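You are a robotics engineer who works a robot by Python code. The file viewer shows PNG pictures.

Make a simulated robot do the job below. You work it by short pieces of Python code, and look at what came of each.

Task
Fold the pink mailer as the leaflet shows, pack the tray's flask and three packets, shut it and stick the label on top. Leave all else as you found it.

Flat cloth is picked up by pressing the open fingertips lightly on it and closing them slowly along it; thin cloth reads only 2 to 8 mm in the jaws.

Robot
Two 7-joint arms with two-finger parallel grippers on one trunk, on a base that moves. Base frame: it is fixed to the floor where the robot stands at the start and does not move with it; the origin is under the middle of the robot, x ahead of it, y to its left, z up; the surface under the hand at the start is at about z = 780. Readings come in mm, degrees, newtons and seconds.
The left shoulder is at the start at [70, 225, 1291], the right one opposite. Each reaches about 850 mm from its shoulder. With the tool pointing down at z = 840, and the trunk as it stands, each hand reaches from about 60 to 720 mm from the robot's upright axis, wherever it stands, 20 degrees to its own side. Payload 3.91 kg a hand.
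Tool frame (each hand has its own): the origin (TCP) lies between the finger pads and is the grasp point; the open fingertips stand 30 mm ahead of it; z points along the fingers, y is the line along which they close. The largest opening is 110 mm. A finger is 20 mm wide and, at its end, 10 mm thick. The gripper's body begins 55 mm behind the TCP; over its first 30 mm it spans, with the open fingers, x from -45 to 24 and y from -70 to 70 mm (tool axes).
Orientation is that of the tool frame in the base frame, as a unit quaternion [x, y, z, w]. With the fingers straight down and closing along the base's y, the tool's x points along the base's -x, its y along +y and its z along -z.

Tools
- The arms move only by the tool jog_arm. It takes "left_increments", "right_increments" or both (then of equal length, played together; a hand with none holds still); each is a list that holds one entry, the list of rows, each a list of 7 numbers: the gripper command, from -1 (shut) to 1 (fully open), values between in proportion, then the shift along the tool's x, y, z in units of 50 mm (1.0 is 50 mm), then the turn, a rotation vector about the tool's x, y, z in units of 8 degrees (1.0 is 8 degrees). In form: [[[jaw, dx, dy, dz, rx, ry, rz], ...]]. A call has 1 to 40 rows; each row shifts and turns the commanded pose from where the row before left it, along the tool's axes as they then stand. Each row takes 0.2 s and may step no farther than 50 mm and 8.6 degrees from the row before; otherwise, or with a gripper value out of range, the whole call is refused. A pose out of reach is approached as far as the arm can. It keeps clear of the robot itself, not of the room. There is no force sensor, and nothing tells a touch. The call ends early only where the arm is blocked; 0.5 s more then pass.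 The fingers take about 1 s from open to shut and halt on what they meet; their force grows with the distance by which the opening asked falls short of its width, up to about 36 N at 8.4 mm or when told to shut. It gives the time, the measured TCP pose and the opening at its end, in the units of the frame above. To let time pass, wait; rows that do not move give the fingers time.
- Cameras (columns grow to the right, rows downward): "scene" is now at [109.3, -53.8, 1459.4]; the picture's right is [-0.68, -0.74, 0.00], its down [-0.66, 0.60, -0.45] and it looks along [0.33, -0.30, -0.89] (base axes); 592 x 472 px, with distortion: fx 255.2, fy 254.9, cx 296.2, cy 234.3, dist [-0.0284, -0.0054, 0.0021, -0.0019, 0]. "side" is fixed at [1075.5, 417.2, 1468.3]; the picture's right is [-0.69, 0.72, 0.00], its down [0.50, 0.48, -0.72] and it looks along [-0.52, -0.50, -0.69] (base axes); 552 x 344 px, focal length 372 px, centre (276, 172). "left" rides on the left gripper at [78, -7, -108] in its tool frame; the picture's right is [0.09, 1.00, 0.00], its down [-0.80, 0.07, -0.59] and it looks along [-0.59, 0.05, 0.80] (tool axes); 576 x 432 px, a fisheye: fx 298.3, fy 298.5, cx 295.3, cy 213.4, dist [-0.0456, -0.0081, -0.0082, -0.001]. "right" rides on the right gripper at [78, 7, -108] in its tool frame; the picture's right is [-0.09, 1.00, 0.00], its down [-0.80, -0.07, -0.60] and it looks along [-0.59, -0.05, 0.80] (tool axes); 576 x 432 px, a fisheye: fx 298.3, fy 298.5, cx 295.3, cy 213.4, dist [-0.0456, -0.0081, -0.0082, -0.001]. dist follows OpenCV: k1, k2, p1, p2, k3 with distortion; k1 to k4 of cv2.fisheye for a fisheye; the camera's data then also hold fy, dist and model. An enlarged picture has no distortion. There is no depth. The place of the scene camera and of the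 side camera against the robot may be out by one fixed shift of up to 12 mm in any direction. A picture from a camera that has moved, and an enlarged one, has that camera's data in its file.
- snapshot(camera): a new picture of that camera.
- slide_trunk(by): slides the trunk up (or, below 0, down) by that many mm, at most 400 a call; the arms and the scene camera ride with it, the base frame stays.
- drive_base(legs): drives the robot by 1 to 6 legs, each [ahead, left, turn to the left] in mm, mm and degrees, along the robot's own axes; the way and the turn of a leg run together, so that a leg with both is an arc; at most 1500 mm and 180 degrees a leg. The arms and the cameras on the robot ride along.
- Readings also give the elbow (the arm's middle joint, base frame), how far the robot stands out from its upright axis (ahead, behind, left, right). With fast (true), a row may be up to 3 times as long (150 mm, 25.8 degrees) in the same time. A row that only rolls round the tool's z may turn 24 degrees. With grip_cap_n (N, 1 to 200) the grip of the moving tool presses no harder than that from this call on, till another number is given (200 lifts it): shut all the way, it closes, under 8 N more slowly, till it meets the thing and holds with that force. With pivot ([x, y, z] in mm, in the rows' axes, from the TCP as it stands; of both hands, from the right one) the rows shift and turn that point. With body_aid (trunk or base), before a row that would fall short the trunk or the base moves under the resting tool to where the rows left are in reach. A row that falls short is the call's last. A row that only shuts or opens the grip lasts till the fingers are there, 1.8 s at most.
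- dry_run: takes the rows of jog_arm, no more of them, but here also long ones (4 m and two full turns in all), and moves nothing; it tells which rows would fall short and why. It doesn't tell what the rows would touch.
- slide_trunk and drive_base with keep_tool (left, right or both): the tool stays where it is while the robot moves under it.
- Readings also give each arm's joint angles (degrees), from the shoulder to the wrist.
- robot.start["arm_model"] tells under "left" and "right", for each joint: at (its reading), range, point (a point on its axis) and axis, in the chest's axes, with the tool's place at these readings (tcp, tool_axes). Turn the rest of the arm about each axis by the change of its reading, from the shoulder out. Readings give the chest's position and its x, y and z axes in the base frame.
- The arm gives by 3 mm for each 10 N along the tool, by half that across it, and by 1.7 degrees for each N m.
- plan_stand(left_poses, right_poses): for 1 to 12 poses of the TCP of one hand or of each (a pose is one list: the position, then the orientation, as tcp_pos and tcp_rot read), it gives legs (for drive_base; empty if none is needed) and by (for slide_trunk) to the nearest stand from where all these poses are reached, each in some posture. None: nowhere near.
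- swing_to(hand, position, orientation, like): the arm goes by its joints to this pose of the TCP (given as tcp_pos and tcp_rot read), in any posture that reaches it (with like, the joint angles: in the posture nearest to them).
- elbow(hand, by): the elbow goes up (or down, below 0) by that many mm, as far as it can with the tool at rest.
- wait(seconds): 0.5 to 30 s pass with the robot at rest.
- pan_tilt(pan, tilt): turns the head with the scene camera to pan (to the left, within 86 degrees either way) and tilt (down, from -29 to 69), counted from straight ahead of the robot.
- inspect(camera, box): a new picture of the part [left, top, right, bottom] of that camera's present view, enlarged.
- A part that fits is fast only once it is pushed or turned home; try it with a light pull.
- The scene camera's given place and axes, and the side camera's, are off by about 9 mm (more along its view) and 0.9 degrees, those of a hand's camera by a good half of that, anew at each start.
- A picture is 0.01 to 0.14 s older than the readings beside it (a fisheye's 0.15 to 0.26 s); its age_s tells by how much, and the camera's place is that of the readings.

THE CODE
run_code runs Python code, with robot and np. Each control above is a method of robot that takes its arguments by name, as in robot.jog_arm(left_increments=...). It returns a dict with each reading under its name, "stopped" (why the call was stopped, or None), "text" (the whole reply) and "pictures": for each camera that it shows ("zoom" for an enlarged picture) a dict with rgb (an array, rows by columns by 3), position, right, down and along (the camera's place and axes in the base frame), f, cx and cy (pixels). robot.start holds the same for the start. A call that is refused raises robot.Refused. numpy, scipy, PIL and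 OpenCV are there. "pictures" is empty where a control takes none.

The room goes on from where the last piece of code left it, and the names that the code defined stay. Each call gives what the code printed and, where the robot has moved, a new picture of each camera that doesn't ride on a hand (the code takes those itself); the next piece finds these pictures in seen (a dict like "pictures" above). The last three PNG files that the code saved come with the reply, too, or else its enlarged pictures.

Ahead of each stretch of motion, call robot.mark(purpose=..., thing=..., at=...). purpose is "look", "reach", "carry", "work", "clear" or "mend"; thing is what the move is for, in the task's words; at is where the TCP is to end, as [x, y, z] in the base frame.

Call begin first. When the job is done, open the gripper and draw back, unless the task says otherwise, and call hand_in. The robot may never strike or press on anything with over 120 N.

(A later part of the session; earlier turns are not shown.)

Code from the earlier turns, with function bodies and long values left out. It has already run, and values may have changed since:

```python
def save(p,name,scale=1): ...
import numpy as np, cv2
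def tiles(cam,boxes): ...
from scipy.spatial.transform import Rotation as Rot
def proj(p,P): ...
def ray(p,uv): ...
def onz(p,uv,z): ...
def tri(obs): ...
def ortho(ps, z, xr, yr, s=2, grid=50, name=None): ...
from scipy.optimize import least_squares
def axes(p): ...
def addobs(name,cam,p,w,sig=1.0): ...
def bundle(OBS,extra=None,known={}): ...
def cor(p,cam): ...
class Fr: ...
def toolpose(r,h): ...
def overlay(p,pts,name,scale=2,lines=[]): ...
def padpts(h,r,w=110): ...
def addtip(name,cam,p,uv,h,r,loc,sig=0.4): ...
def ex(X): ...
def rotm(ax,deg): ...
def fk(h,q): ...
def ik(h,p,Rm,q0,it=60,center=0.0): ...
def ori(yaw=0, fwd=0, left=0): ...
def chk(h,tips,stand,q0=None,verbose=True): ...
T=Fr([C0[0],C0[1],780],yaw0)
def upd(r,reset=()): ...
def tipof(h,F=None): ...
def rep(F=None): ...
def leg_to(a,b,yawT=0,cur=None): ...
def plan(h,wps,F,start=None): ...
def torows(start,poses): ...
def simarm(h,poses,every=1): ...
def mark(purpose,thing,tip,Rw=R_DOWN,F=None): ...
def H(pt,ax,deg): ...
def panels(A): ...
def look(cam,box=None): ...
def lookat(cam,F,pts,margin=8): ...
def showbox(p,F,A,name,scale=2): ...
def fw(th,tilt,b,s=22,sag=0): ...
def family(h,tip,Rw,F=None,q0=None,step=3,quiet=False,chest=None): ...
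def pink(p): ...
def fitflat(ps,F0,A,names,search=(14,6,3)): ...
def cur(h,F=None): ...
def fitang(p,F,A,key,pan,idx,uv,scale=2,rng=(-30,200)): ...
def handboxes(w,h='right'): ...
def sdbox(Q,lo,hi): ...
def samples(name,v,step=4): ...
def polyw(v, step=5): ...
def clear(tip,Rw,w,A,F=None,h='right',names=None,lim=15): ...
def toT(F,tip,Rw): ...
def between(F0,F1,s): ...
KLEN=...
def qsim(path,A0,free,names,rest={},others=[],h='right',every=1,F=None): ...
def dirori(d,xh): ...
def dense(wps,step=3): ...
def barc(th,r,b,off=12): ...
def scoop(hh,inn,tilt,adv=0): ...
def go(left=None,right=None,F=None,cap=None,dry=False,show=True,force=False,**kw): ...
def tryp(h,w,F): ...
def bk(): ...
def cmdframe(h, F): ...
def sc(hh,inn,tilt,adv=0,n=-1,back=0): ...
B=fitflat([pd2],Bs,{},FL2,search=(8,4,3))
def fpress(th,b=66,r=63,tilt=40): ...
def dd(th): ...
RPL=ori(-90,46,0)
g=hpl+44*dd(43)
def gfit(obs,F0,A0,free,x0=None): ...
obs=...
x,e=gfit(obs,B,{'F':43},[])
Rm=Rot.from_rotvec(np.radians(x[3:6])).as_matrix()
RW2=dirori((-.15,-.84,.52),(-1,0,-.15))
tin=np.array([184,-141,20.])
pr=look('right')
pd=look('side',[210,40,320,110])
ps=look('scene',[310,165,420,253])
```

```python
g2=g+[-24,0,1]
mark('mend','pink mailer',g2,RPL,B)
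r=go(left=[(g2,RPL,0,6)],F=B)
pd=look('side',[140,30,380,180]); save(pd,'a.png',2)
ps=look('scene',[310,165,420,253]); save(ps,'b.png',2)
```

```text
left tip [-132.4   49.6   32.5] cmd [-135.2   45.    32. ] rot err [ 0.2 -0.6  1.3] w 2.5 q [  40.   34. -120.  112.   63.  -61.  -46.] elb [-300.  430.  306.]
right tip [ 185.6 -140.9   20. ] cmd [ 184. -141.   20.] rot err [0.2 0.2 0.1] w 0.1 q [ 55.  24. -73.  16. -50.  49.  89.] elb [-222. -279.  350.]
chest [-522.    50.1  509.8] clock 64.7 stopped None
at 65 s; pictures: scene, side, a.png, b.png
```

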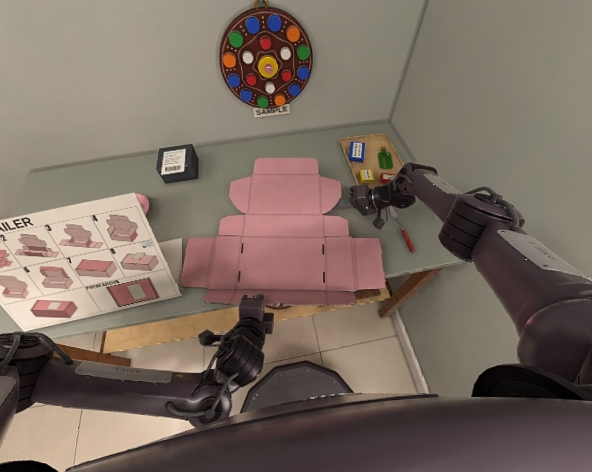

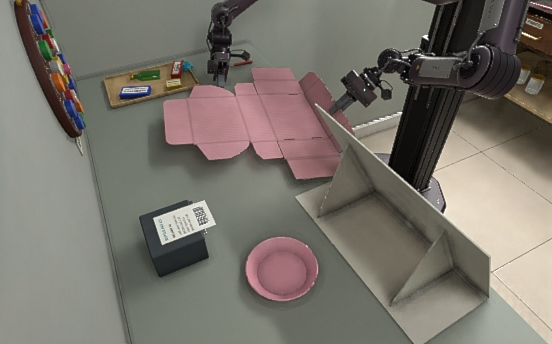

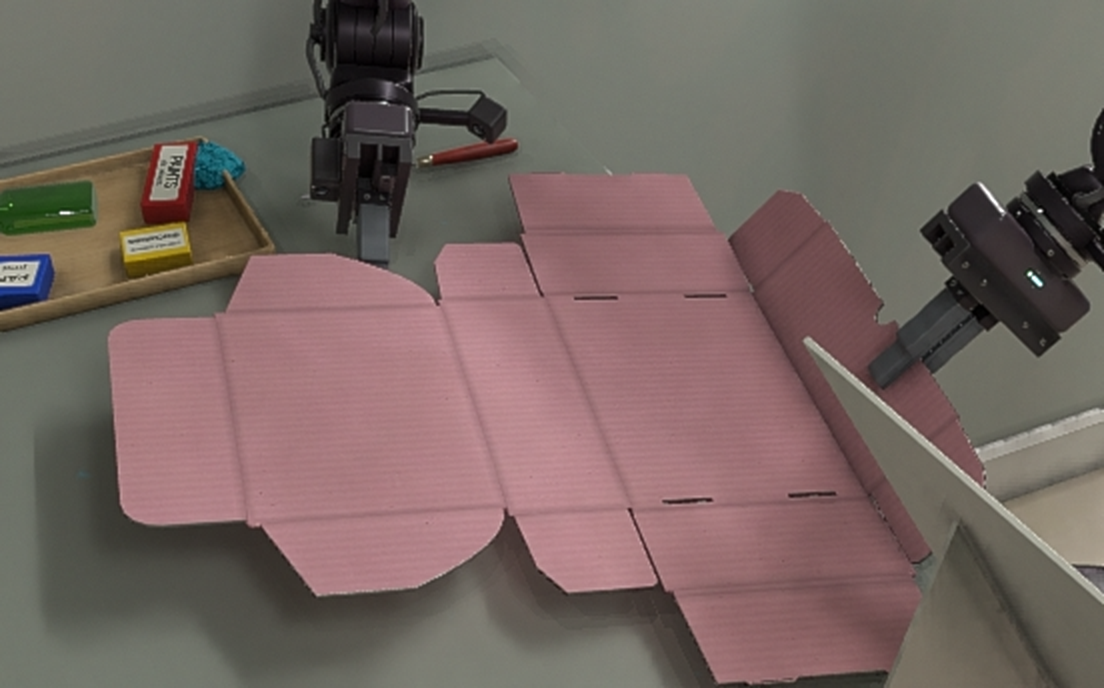

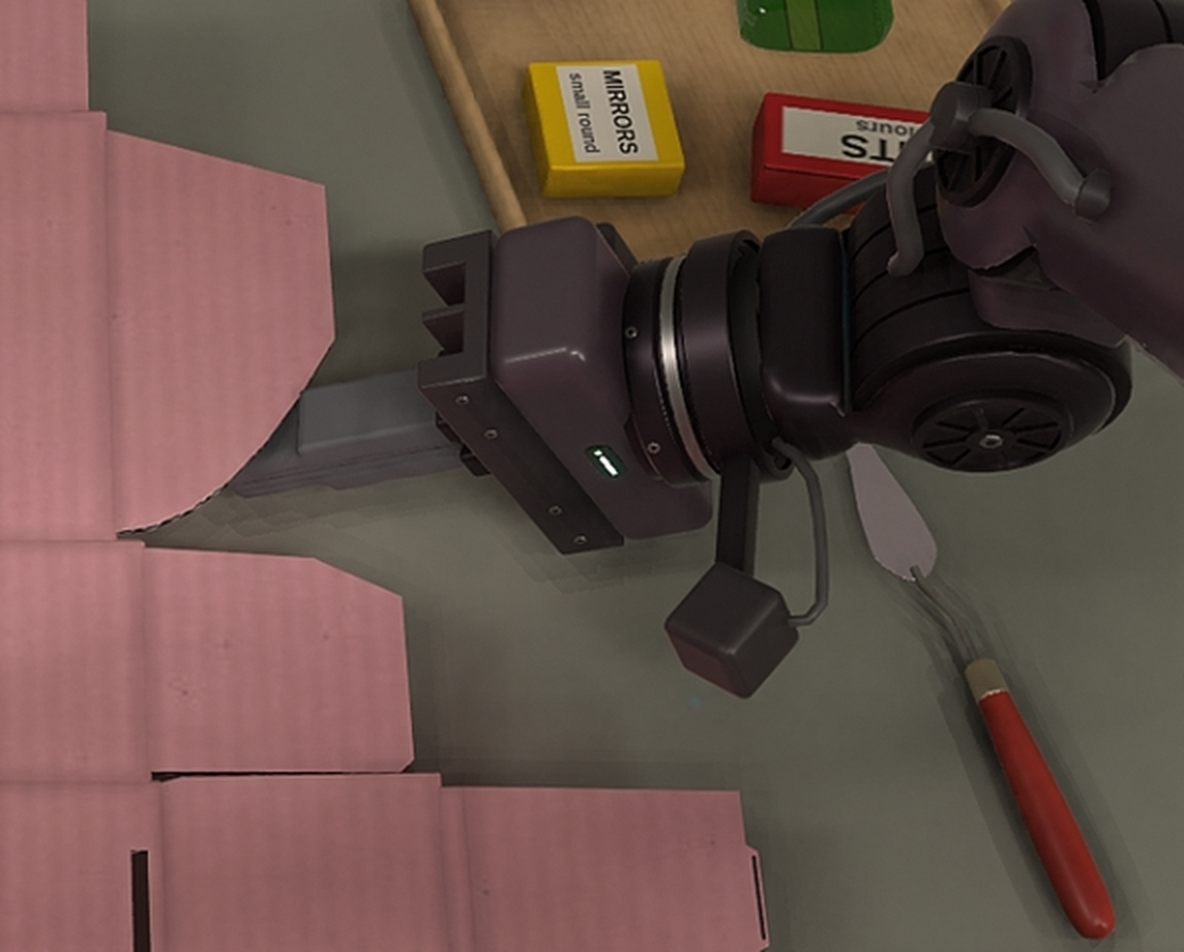

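```python
obs=[(pd,'wR',4,(165,127)),(pd,'wR',5,(124.5,127.5)),(pd,'wL',5,(158.5,297.5)),(pd,'wL',4,(208,293.5)),(pd,'eBL',3,(284,296)),(pd,'eBR',3,(221.5,122)),(pd,'lid',1,(107.5,157)),(pd,'lid',2,(124.5,263)),(ps,'wR',4,(167.5,169)),(ps,'wR',5,(162.5,92.5)),(ps,'eBR',3,(201,298.5))]
x,e=gfit(obs,B,{'F':43},['B']); print(x,e)
Rm=Rot.from_rotvec(np.radians(x[3:6])).as_matrix()
hF=Rm@np.array([-79,0,0])+x[:3]; yaw=np.degrees(np.arctan2(-Rm[0,1],Rm[1,1]))
Bn=Fr(B.w([hF[0]+79*np.cos(np.radians(yaw)),hF[1]+79*np.sin(np.radians(yaw)),0]),B.yaw+yaw); print(T.l(Bn.o),Bn.yaw-T.yaw,hF)
print('left corner in T',T.l(Bn.w([[74,288,0],[-74,288,0]])),'R tip',tipof('right',Bn))
tl,Rl,_=cur('left',Bn); RL=ori(0,42,0)
wl=[(tl,Rl,30,-2),(tl+52*dd(44),Rl,34,20),((-128,54,96),ori(-55,43,0),50,25),((-92,62,88),ori(-12,42,0),84,25),((-50,66,48),RL,100,22)]
P=go(left=wl+[((-26,66,0),RL,100,8)],F=Bn,dry=True)
for p in P['left']: print(clear(Bn.l(p[0]+30*p[1][:,2]),Bn.R.T@p[1],p[2],{'F':46},Bn,'left',names=['F','eFL'],lim=10),end=' ')
```

```text
[-16.    4.7   0.9  -0.1 -17.9   2.1 -10.3] 1.8877478019070395
[-50.6  23.2   0. ] -11.164254393834025 [-91.1   1.8 -23.4]
left corner in T [[ 77.8 291.4   0. ]
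 [-67.4 320.1   0. ]] R tip [ 192.5 -152.5   20. ]
26 rows; every row is in reach
left max ik err 0.0 end q [  3.  25. -57. 100.  25. -50.  28.] elb [-432.  392.  232.]
{'F': '-4 tip+'} {'F': '4 tip+'} {'F': '4 tip+'} {} {} {} {} {} {} {} {} {} {} {} {} {} {} {} {} {} {} {} {} {'z': '7 tip+'} {'z': '0 tip+'} {'F': '8 cam', 'z': '-7 tip+'}
at 65 s; pictures: scene, side
```

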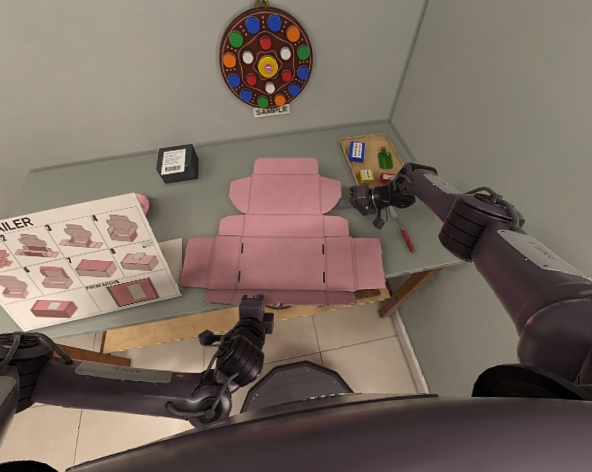

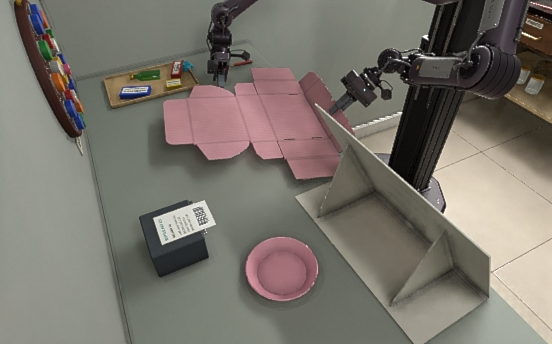

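```python
def gfit(obs,F0,A0,free,fix=()):
    def f(x):
        A=dict(A0); A.update(zip(free,x[6:])); P=panels(A); Rm=Rot.from_rotvec(np.radians(x[3:6])).as_matrix(); r=[]
        for p,n,i,uv in obs:
            q=P[n].mean(0) if i is None else P[n][i]
            Q=F0.w(Rm@q+x[:3]); w=ray(p,uv); d=Q-p['position']; r.extend(d-w*(d@w))
        return np.r_[r,[30*x[k] for k in fix]]
    s=least_squares(f,np.r_[np.zeros(6),[A0.get(k,0) for k in free]]); return s.x,np.abs(s.fun).max()
obs+=[(pd,'slotR1',None,(298,149)),(pd,'slotR0',None,(352.5,148)),(pd,'slotL1',None,(343.5,250.3)),(pd,'slotL0',None,(406,247.3)),(ps,'slotR1',None,(70,456))][:4]
x,e=gfit(obs,B,{'F':43},['B']); print(x,e)
Rm=Rot.from_rotvec(np.radians(x[3:6])).as_matrix()
hF=Rm@np.array([-79,0,0])+x[:3]; yaw=np.degrees(np.arctan2(-Rm[0,1],Rm[1,1]))
Bn=Fr(B.w([hF[0]+79*np.cos(np.radians(yaw)),hF[1]+79*np.sin(np.radians(yaw)),0]),B.yaw+yaw); print(T.l(Bn.o),Bn.yaw-T.yaw,hF)
print('left corner in T',T.l(Bn.w([[74,288,0],[-74,288,0]])),'R tip',tipof('right',Bn))
p2=look('scene',[155,225,225,300]); save(p2,'a.png',1.5)
```

```text
[-19.1   4.9  12.7  -0.2  -8.9   2.   -1.2] 1.9118401654644686
[-56.3  24.8   0. ] -11.18683212475836 [-97.1   2.1   0.5]
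left corner in T [[ 72.1 293.    0. ]
 [-73.1 321.7   0. ]] R tip [ 198.5 -152.9   20. ]
at 65 s; pictures: a.png
```

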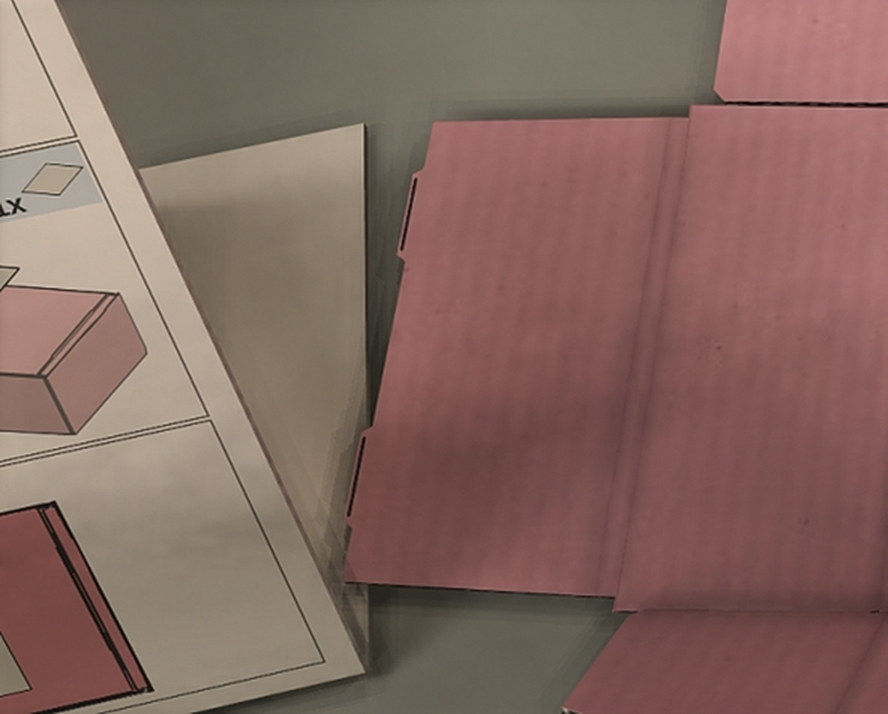

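```python
mark('mend','pink mailer',g2+[2,-15,0],RPL,B)
r=go(left=[(g2+[2,-15,0],RPL,0,-4)],right=[(tin+[-2,-17,0],RW2,0,-4)],F=B)
Bn=Fr(Bn.o+B.R@np.array([0,-15,0.]),Bn.yaw-0.7)
tl,Rl,_=cur('left',Bn)
wl=[(tl,Rl,30,-2),(tl+52*dd(44),Rl,34,20),((-128,54,96),ori(-55,43,0),50,25),((-92,62,88),ori(-12,42,0),84,25),((-46,66,46),RL,100,22)]
mark('reach','pink mailer',(-24,66,0),RL,Bn)
r=go(left=wl,F=Bn)
pd=look('side',[140,30,380,180]); save(pd,'a.png',2)
pl=look('left'); showbox(pl,Bn,{'F':46},'c.png')
ps=look('scene',[310,165,420,253]); save(ps,'b.png',2)
```

```text
left tip [-133.2   35.1   32.2] cmd [-133.2   30.    32. ] rot err [ 0.1 -0.5  1. ] w 2.5 q [  39.   31. -120.  111.   64.  -62.  -47.] elb [-299.  417.  300.]
right tip [ 184.1 -156.8   20.8] cmd [ 182. -158.   20.] rot err [ 0.2 -0.   0.1] w 0.1 q [ 55.  27. -75.  18. -47.  51.  91.] elb [-227. -289.  357.]
chest [-523.2   50.8  511.8] clock 65.7 stopped None
left tip [-46.4  68.6  45.1] cmd [-46.  66.  46.] rot err [ 0.2  0.1 -0.2] w 99.6 q [ -1.  26. -57. 110.  34. -54.  17.] elb [-453.  394.  231.]
right tip [ 198.8 -150.8   20.6] cmd [ 196.7 -152.5   20. ] rot err [0.2 0.1 0.1] w 0.1 q [ 54.  27. -76.  19. -47.  51.  92.] elb [-229. -293.  355.]
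chest [-523.1   50.5  511.6] clock 71.4 stopped None
at 71 s; pictures: scene, side, a.png, c.png, b.png
```

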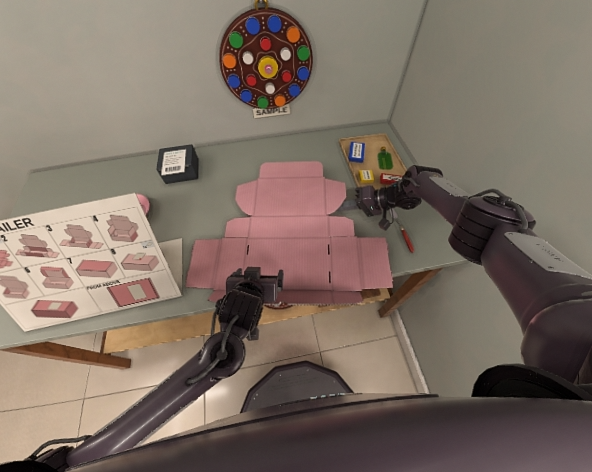

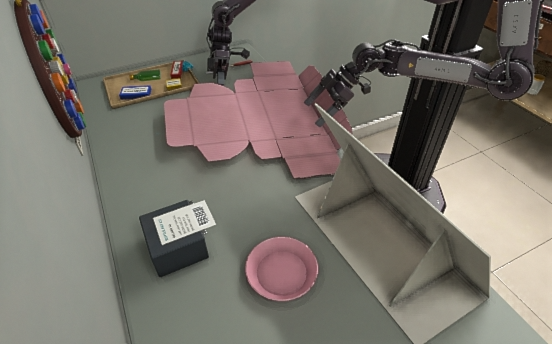

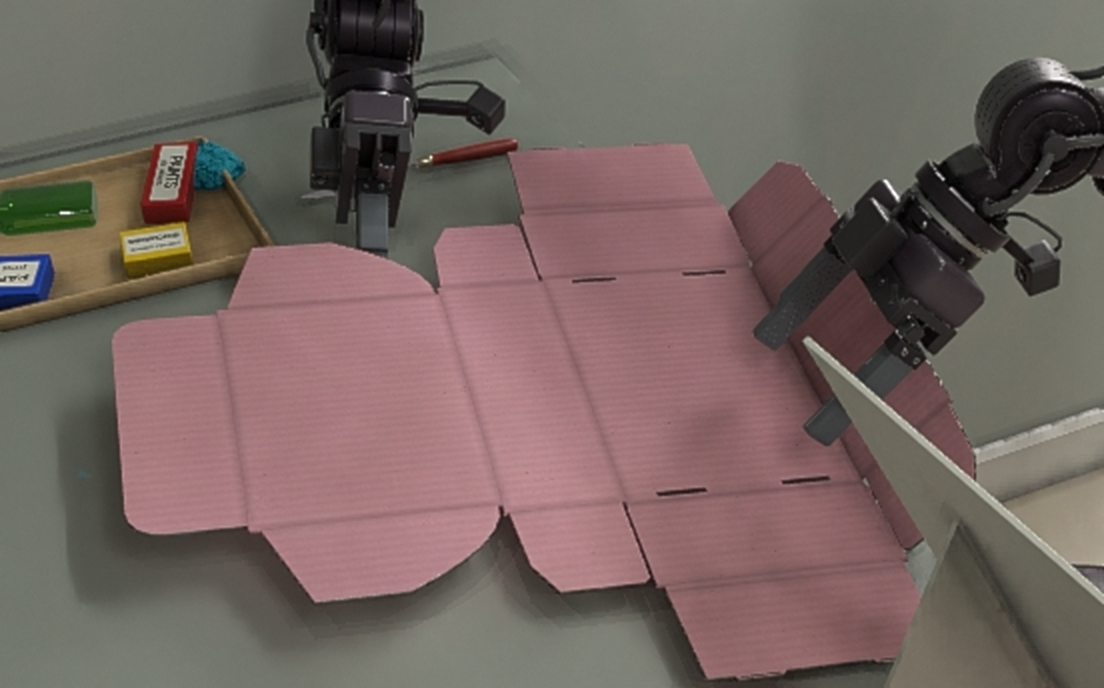

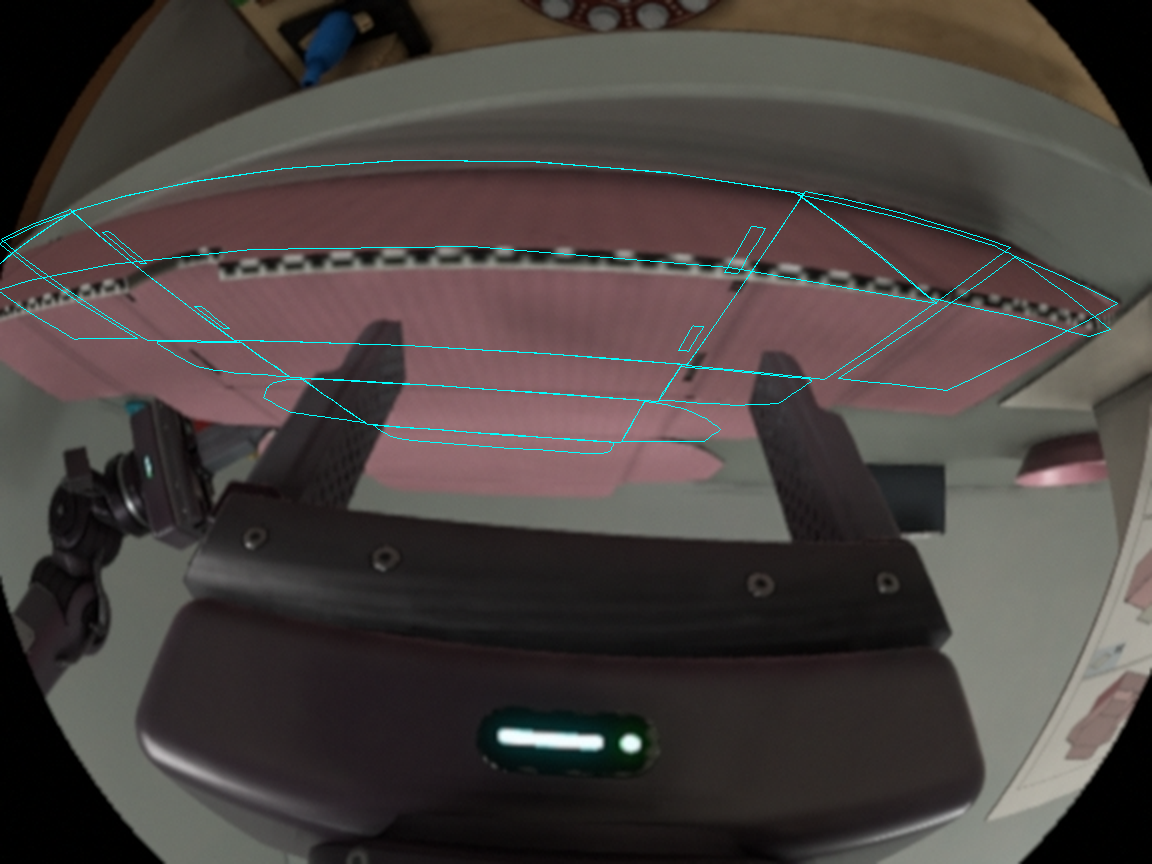

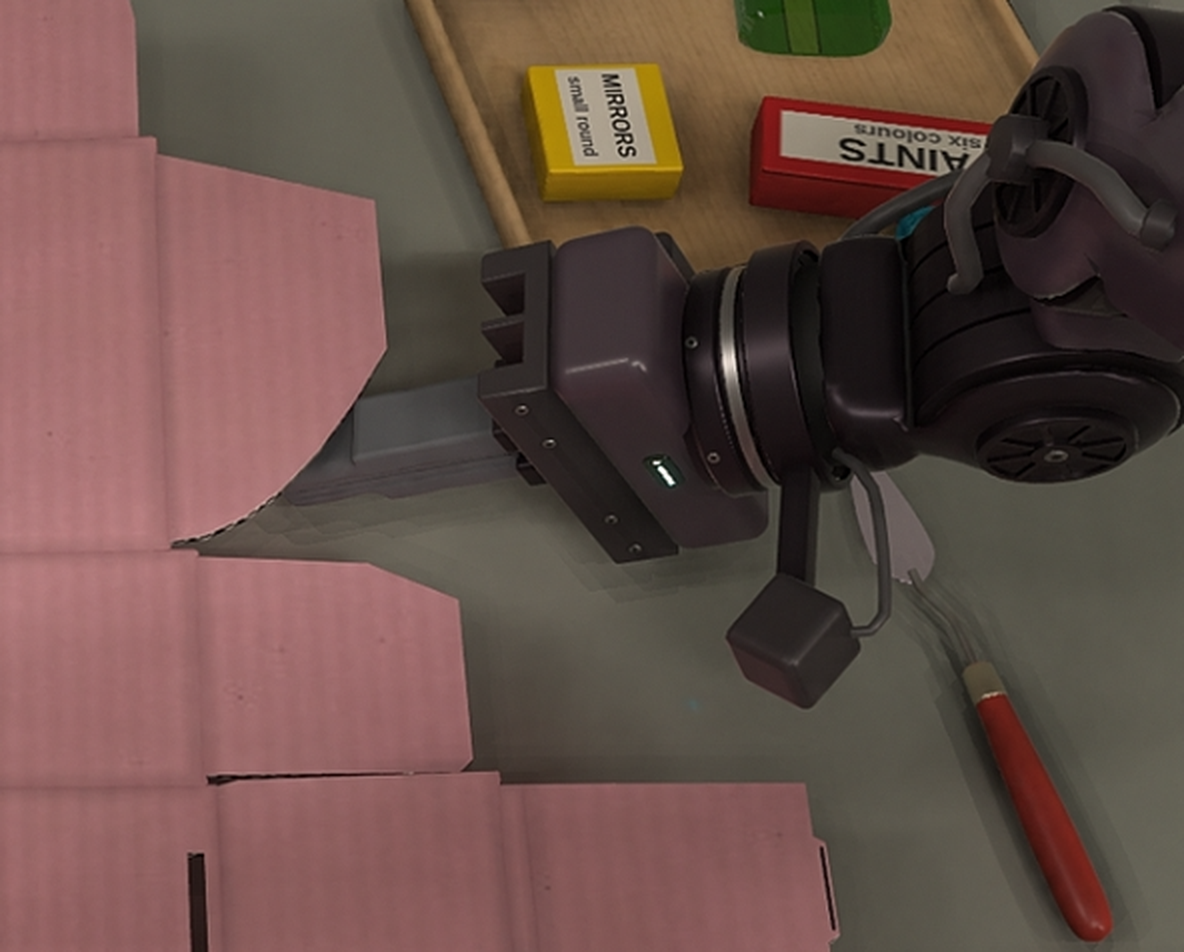

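```python
mark('work','back wall of the mailer',(-22,64,-1),RL,Bn)
r=go(left=[((-26,64,22),RL,100,14),((-24,64,9),RL,100,4.5),((-21.5,64,-1),RL,100,3.5)],F=Bn)
pd=look('side',[140,30,380,180]); 
B=fitflat([pd],Bn,{},['iL','oL','oR','iR'],search=(8,4,3)); showbox(pd,Bn,{'F':44,'B':20},'a.png')
ps=look('scene',[290,150,420,254]); showbox(ps,Bn,{'F':44,'B':20},'b.png')
pl=look('left'); showbox(pl,Bn,{'F':46,'B':20},'c.png')
```

```text
left tip [-22.1  64.6   9.4] cmd [-21.5  64.   -1. ] rot err [-0.  -0.6 -0. ] w 99.6 q [ -0.  21. -54. 101.  28. -49.  21.] elb [-447.  371.  227.]
right tip [ 197.5 -151.9   20.9] cmd [ 196.7 -152.5   20. ] rot err [ 0.1 -0.   0.1] w 0.1 q [ 55.  27. -76.  18. -46.  51.  92.] elb [-231. -290.  355.]
chest [-525.6   52.4  511.9] clock 73.5 stopped None
box at [-60.39, 9.31, -11.74] n 31 med res 0.30
at 74 s; pictures: scene, side, a.png, b.png, c.png
```

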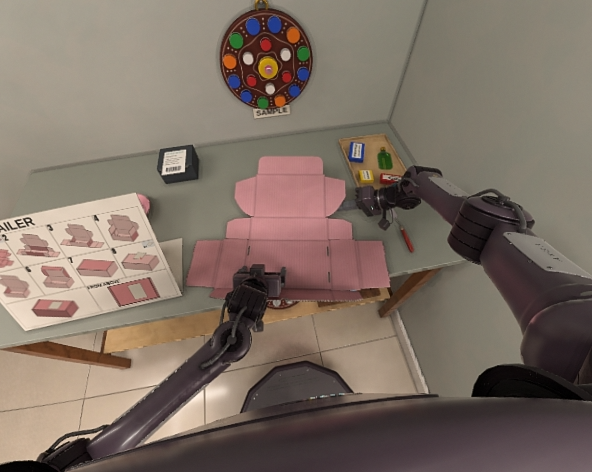

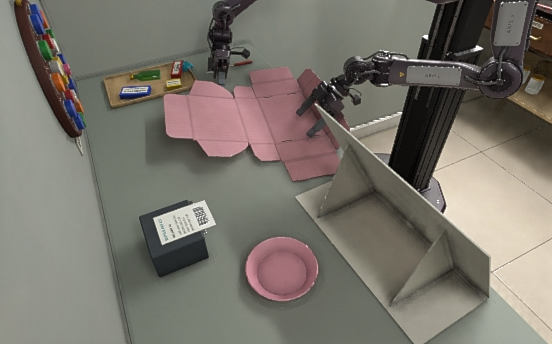

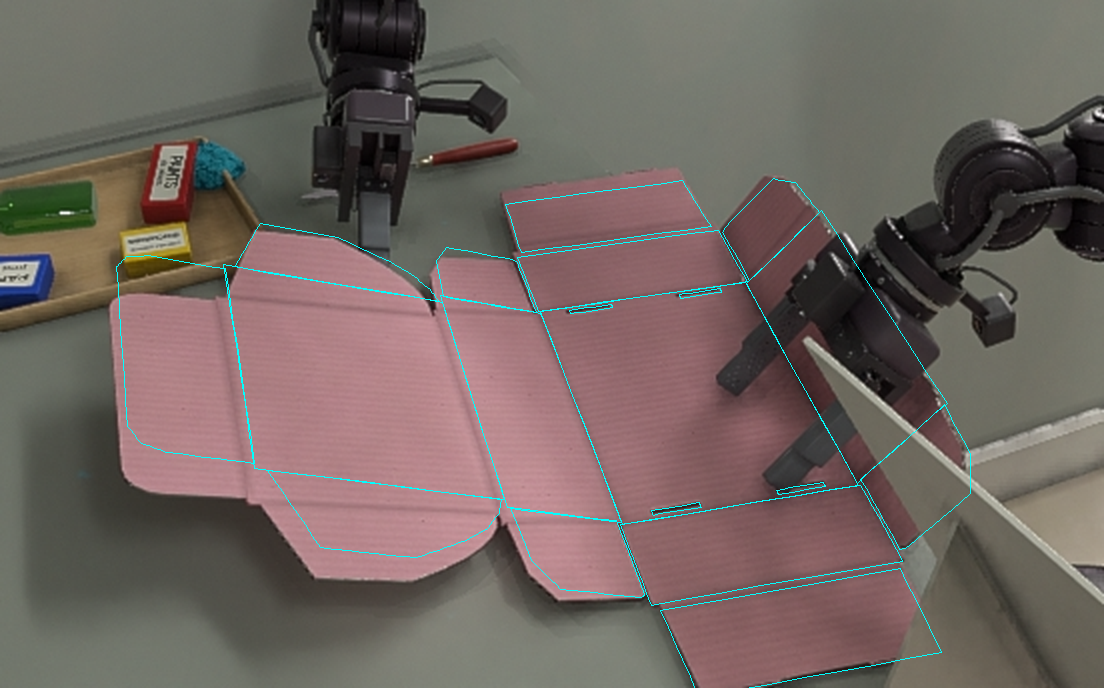

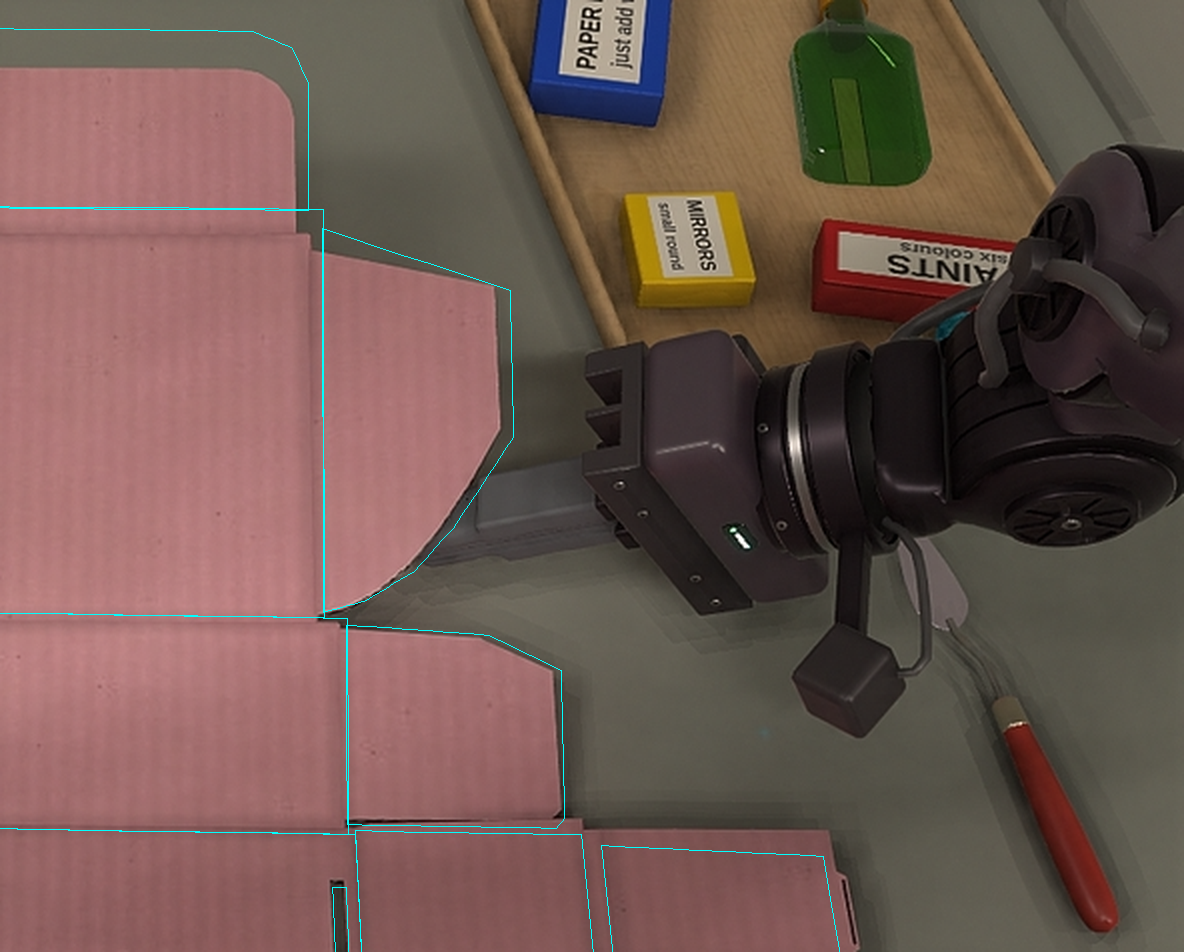

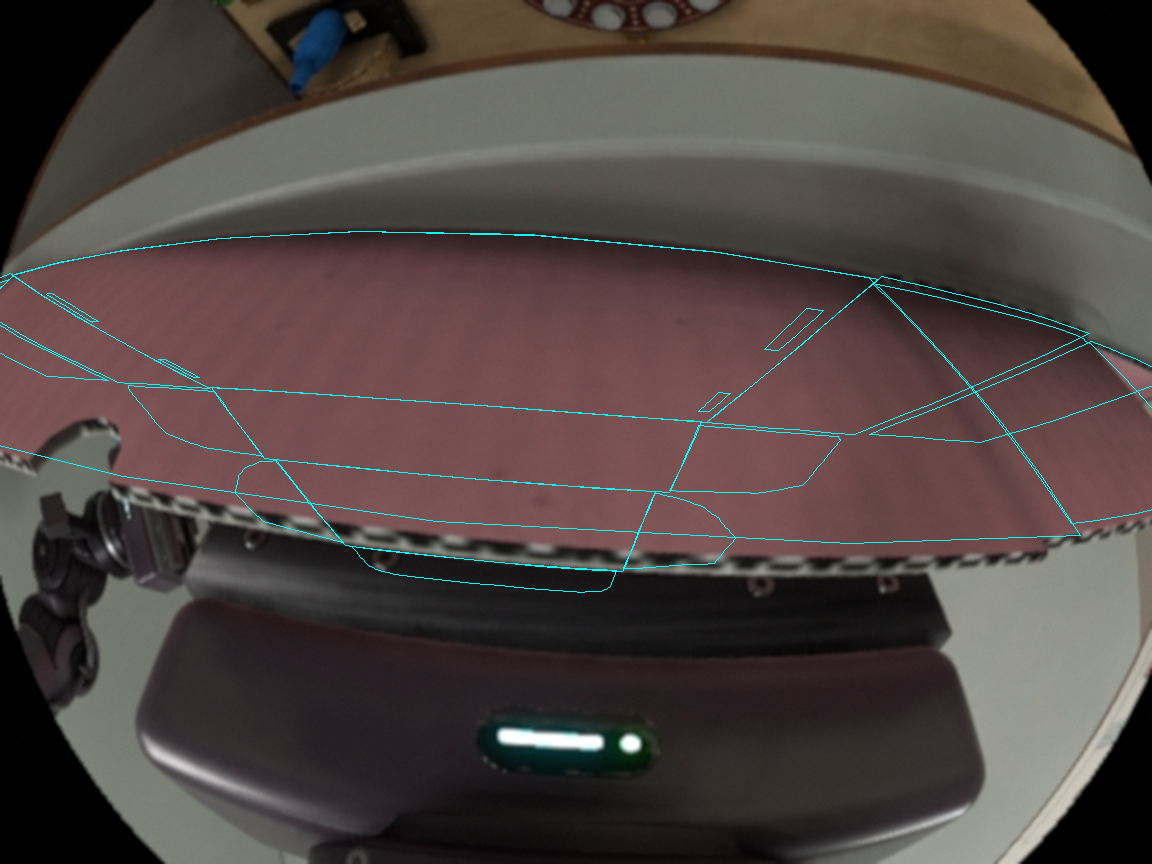

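```python
B=Fr(Bn.w([0.5,0.5,0]),Bn.yaw)
BK=bk()[2:]
BK[0]=(barc(25,108,-140),dirori((-.18,-.83,.52),(-1,0,-.15)),0)
wr=[(*BK[0],8),(barc(35,106,-137),dirori((-.16,-.84,.52),(-1,0,-.1)),0,10),(*BK[1],10),(barc(55,102,-130),BK[2][1],0,10),(*BK[2],10),(barc(75,96,-119),BK[3][1],0,10),(*BK[3],10),(*BK[4],10)]
mark('work','back wall of the mailer',BK[-1][0],BK[-1][1],B)
r=go(right=wr,F=B)
pd=look('side',[170,0,380,170]); showbox(pd,B,{'F':44,'B':100},'a.png')
ps=look('scene',[200,150,420,326]); showbox(ps,B,{'F':44,'B':100},'b.png')
```

```text
left tip [-22.4  64.1   9.4] cmd [-22.   63.5  -1. ] rot err [-0.  -0.6 -0. ] w 99.6 q [ -0.  21. -54. 100.  28. -49.  21.] elb [-447.  371.  227.]
right tip [  78.2 -102.7   81.6] cmd [  76.9 -104.    81.9] rot err [ 0.1  0.2 -0.1] w 0.1 q [ 26.  46. -39.  75. -56.  22. 106.] elb [-346. -377.  324.]
chest [-525.9   51.1  510.7] clock 78.3 stopped None
at 78 s; pictures: scene, side, a.png, b.png
```

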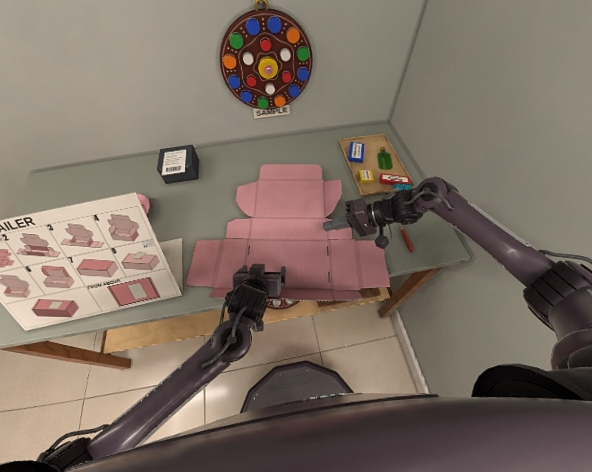

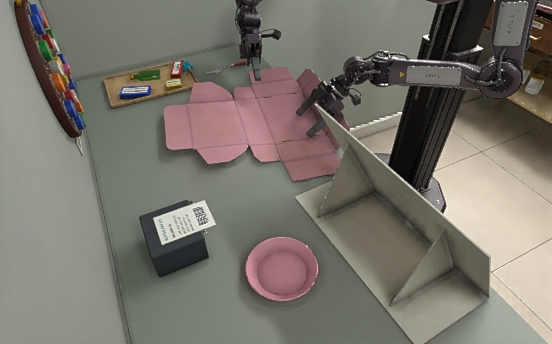

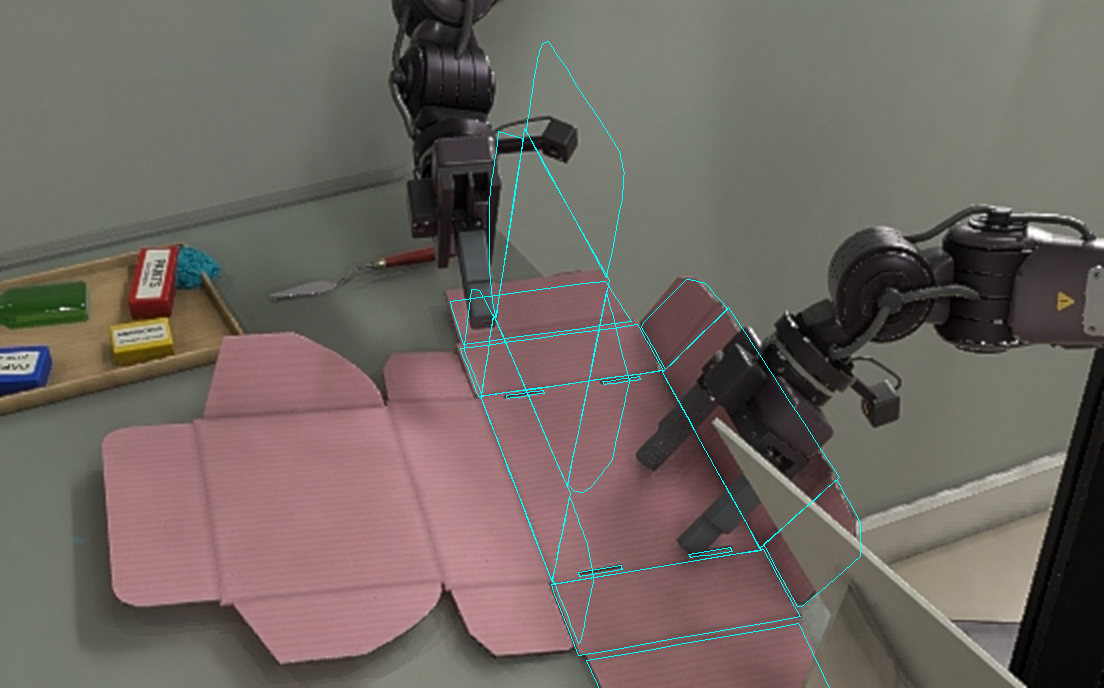

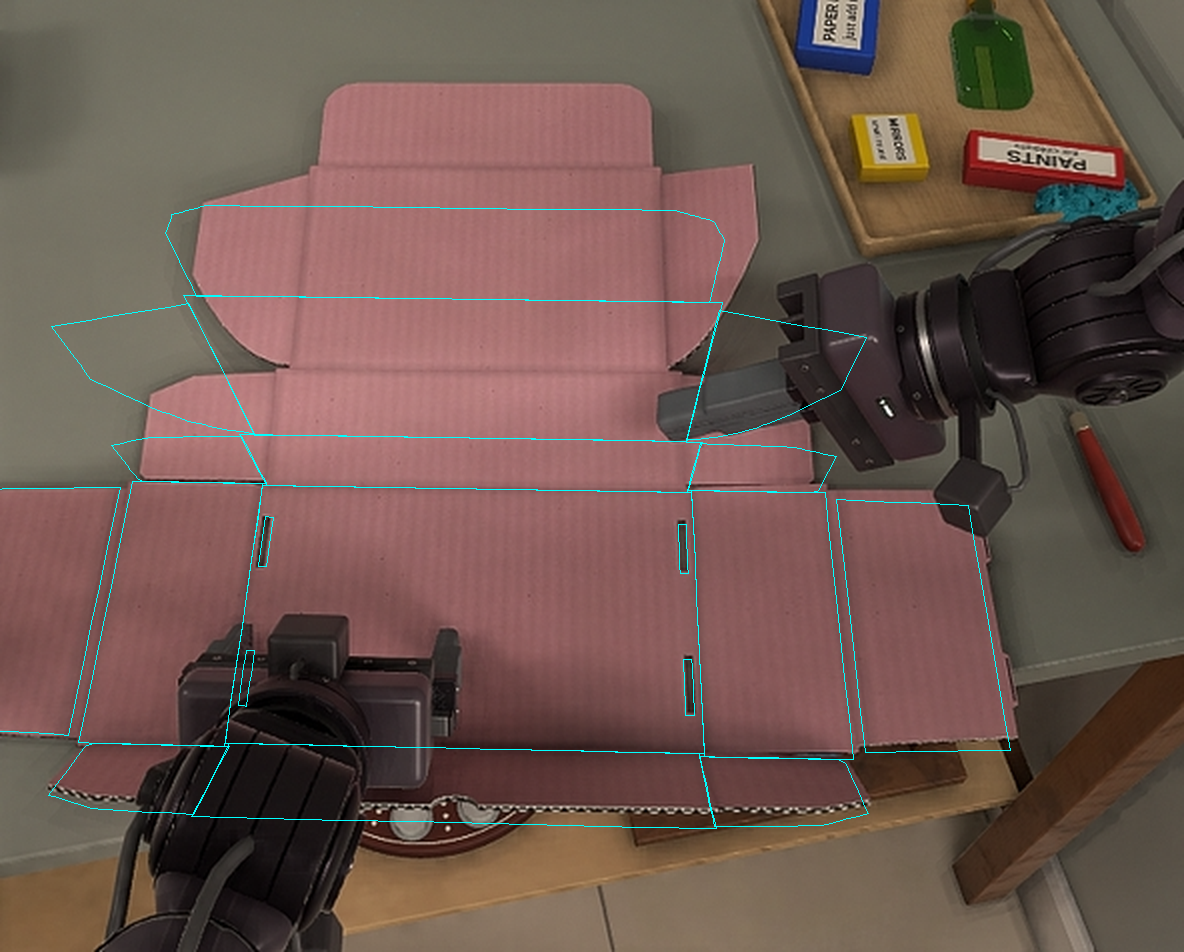

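```python
obs=[(pd,'wR',4,(147.5,166.5)),(pd,'wR',5,(112,168.5)),(pd,'wL',5,(140,331)),(pd,'wL',4,(189,328.5)),(pd,'eBL',3,(248.5,327.5)),(pd,'eBR',3,(194,176.5)),(pd,'lid',1,(97.5,210.5)),(pd,'lid',2,(111,302.5)),
 (ps,'wR',4,(379.5,119.5)),(ps,'wR',5,(376.5,82.5)),(ps,'lid',1,(330.5,83.5)),(ps,'lid',2,(155,82.5)),(ps,'wL',5,(101.5,102.5)),(ps,'slotR1',None,(341.7,273.3)),(ps,'slotR0',None,(344.7,343)),(ps,'slotL1',None,(132,270.7)),
 (pd,'slotR1',None,(262.5,196)),(pd,'slotR0',None,(310.5,189.5)),(pd,'slotL1',None,(300,285)),(ps,'iR',1,(508,369.5)),(pd,'iR',2,(223,146)),(ps,'oR',1,(427,376)),(ps,'eFR',3,(434.5,401.5))]
x,e=gfit(obs,B,{'F':50},['B','lid','wR','wL','oR','iR','F'],fix=(2,3,4)); print(x,e)
A=dict(zip(['B','lid','wR','wL','oR','iR','F'],x[6:])); print(panels(A)['wR'])
```

```text
[ 0.3 -0.1  0.  -0.  -0.   0.7  8.5 -3.3 37.2 -0.2  1.8  3.8 46.4] 5.367823488936665
[[ 157.6 -115.    12.6]
 [ 161.3 -127.    22.1]
 [ 171.3 -140.5   33.3]
 [ 186.5 -151.7   43.2]
 [ 219.7 -169.2   59.5]
 [ 275.5 -169.2   64.6]
 [ 302.5 -115.    25.8]]
at 78 s; pictures: none, as the robot has not moved
```

```python
obs.pop(20)
x,e=gfit(obs,B,{'F':50},['B','lid','wR','wL','oR','iR','F'],fix=(2,3,4)); print(x,e)
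def shifted(F,x): return Fr(F.w([x[0],x[1],0]),F.yaw+x[5])
B=shifted(B,x)
D40=dirori((-.15,-.76,.63),(-1,0,-.15))
def bk2():
    return [(np.array([192,-178,15.]),D40,0),(np.array([192,-134,14.]),D40,0),(np.array([191,-118,17.]),D40,0),(np.array([189,-108,24.]),D40,0),
    (barc(25,113,-106),dirori((-.14,-.78,.61),(-1,0,-.1)),0),
    (barc(45,110,-104),dirori((-.10,-.82,.56),(-1,0,0)),0),
    (barc(65,104,-102),dirori((-.06,-.85,.52),(-1,0,0)),0),
    (barc(85,92,-101),dirori((-.04,-.86,.50),(-1,0,0)),0),
    (barc(100,80,-101),dirori((-.04,-.86,.50),(-1,0,0)),0),
    (barc(115,73,-101),dirori((-.06,-.86,.50),(-1,0,0)),0),
    (barc(130,69,-101),dirori((-.06,-.86,.50),(-1,0,0)),0),
    (barc(145,66,-101),dirori((-.06,-.86,.50),(-1,0,0)),0),
    (barc(160,65,-101),dirori((-.06,-.86,.50),(-1,0,0)),0)]
BK=bk2(); KLEN['wR']=70
tl,Rl,_=cur('left',B); LH=[(tipof('left',B)-30*Rl[:,2],Rl,handboxes(100,'left'))]
D=dense(BK)
o=qsim(D,{'B':8.5,'lid':-3,'wR':37,'F':48},['B','lid','wR','eBR','tuck'],['B','lid','wR','eBR','tuck','wL'],rest={'B':15,'wR':37},others=LH,every=5)
for i in range(0,len(D),8): print(i,clear(*D[i],dict(o[i],oR=3,iR=4),names=['eBR','oR','iR','F','eFR'],lim=20))
```

```text
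[ 0.4 -0.2  0.  -0.  -0.   0.8  8.4 -3.2 37.1 -0.2  1.2  2.4 46.2] 5.311277967363139
0 [ 192. -175.   15.] {'B': 8, 'lid': -4, 'wR': 37, 'eBR': 0, 'tuck': 0} []
5 [ 192. -160.   15.] {'B': 8, 'lid': -4, 'wR': 37, 'eBR': 0, 'tuck': 0} []
10 [ 192. -146.   14.] {'B': 8, 'lid': -4, 'wR': 37, 'eBR': 0, 'tuck': 0} ['wR:fin+ 0.0N']
15 [ 192. -131.   14.] {'B': 11, 'lid': -3, 'wR': 42, 'eBR': 0, 'tuck': 0} ['wR:fin+ 0.3N']
20 [ 191. -118.   17.] {'B': 15, 'lid': -2, 'wR': 47, 'eBR': 0, 'tuck': 0} ['lid:tip+ 1.6N', 'wR:fin+ 17.2N', 'wR:tip+ 0.0N']
25 [ 189. -108.   24.] {'B': 27, 'lid': -11, 'wR': 57, 'eBR': 0, 'tuck': 0} ['wR:fin+ 7.0N', 'wR:rail 3.0N']
30 [ 186. -106.   38.] {'B': 33, 'lid': -7, 'wR': 72, 'eBR': 0, 'tuck': 0} ['lid:tip+ 5.7N', 'wR:fin+ 7.0N', 'wR:rail 1.9N', 'wR:tip+ 4.7N']
35 [ 178. -105.   50.] {'B': 38, 'lid': 5, 'wR': 74, 'eBR': 0, 'tuck': 0} ['lid:tip+ 2.5N', 'wR:rail 1.3N']
40 [ 170. -104.   63.] {'B': 44, 'lid': 8, 'wR': 72, 'eBR': 0, 'tuck': 0} ['lid:tip+ 1.5N', 'wR:rail 1.1N', 'wR:tip+ 0.4N']
45 [ 160. -104.   73.] {'B': 49, 'lid': 13, 'wR': 66, 'eBR': 0, 'tuck': 0} ['lid:tip+ 2.2N', 'wR:fin+ 2.0N', 'wR:rail 1.7N', 'wR:tip+ 0.3N']
50 [ 148. -103.   81.] {'B': 56, 'lid': 14, 'wR': 60, 'eBR': 0, 'tuck': 0} ['lid:tip+ 1.4N', 'wR:fin+ 4.5N', 'wR:rail 1.7N', 'wR:tip+ 0.2N']
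55 [ 136. -102.   89.] {'B': 60, 'lid': 20, 'wR': 49, 'eBR': 0, 'tuck': 0} ['lid:tip+ 0.9N', 'wR:rail 1.0N', 'wR:tip+ 1.6N']
60 [ 122. -102.   91.] {'B': 68, 'lid': 20, 'wR': 37, 'eBR': 0, 'tuck': 0} ['lid:tip+ 2.0N', 'wR:rail 0.0N', 'wR:tip+ 1.8N']
65 [ 108. -101.   91.] {'B': 77, 'lid': 14, 'wR': 37, 'eBR': 0, 'tuck': 0} ['lid:tip+ 1.2N', 'lid:tip- 1.2N', 'wR:tip+ 1.1N', 'wR:tip- 1.1N']
70 [  94. -101.   89.] {'B': 87, 'lid': 6, 'wR': 37, 'eBR': 0, 'tuck': 0} ['lid:tip- 2.6N', 'wR:tip- 2.5N']
75 [  82. -101.   84.] {'B': 96, 'lid': 1, 'wR': 37, 'eBR': 0, 'tuck': 0} ['B:tip- 2.2N', 'lid:tip- 2.3N', 'wR:tip- 1.1N']
80 [  69. -101.   78.] {'B': 106, 'lid': 1, 'wR': 37, 'eBR': 0, 'tuck': 0} ['B:tip- 4.8N', 'lid:tip- 0.8N']
85 [  57. -101.   71.] {'B': 118, 'lid': 2, 'wR': 37, 'eBR': 0, 'tuck': 0} ['B:tip- 6.4N']
90 [  46. -101.   63.] {'B': 127, 'lid': 3, 'wR': 37, 'eBR': 0, 'tuck': 0} ['B:tip- 13.5N']
95 [  36. -101.   53.] {'B': 140, 'lid': -6, 'wR': 37, 'eBR': 0, 'tuck': -2} ['B:tip- 10.1N', 'tuck:wrist 0.3N']
100 [  27. -101.   42.] {'B': 151, 'lid': -21, 'wR': 37, 'eBR': 0, 'tuck': -3} ['B:tip- 13.2N', 'tuck:wrist 1.0N']
103 [  22. -101.   35.] {'B': 157, 'lid': -31, 'wR': 37, 'eBR': 0, 'tuck': 0} ['B:tip- 13.9N', 'lid:bump 2.9N']
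0 {'z': '6 tip-'}
8 {'z': '5 tip-'}
16 {'z': '6 tip-'}
24 {'z': '13 tip-'}
32 {}
40 {}
48 {}
56 {}
64 {'eBR': '15 tip-'}
72 {'eBR': '10 tip-'}
80 {'eBR': '4 tip-'}
88 {'eBR': '2 fin-'}
96 {'eBR': '3 fin-'}
at 78 s; pictures: none, as the robot has not moved
```

```python
Acur={'B':8.5,'lid':-3,'wR':37,'F':48,'oR':3,'iR':4}
wr=[((120,-165,78),dirori((-.1,-.82,.56),(-1,0,0)),0,30),((178,-198,40),D40,0,28),((191,-182,15),D40,0,16),((191,-136,12),D40,0,14),((190,-119,12.5),D40,0,7),((189,-109,17),D40,0,6),(barc(20,113,-107),D40,0,8)]
for p in plan('right',wr,B)[:12]: print(clear(B.l(p[0]+30*p[1][:,2]),B.R.T@p[1],p[2],Acur,B,lim=14),end=' ')
mark('mend','back wall of the mailer',wr[-1][0],D40,B)
r=go(right=wr,F=B)
pd=look('side',[150,30,310,130]); showbox(pd,B,dict(Acur,B=26,lid=0,wR=60),'a.png')
pr=look('right'); showbox(pr,B,dict(Acur,B=26,lid=0,wR=60),'b.png')
```

```text
{} {} {} {} {} {} {} {'z': '14 tip-'} {'z': '6 tip-'} {'z': '5 tip-'} {'wR': '12 fin+', 'z': '4 tip-'} {'wR': '4 fin+', 'z': '3 tip-'} left tip [-18.7  65.9  10.1] cmd [-21.6  64.   -1. ] rot err [-0.  -0.9  0.8] w 99.6 q [  0.  21. -55. 100.  29. -49.  21.] elb [-448.  368.  224.]
right tip [ 190.8 -107.7   27.4] cmd [ 189.3 -107.    28.4] rot err [-0.   0.3 -0.1] w 0.1 q [ 52.  29. -59.  33. -55.  25.  89.] elb [-238. -302.  350.]
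chest [-525.5   50.7  510.5] clock 82.5 stopped None
at 83 s; pictures: scene, side, a.png, b.png
```

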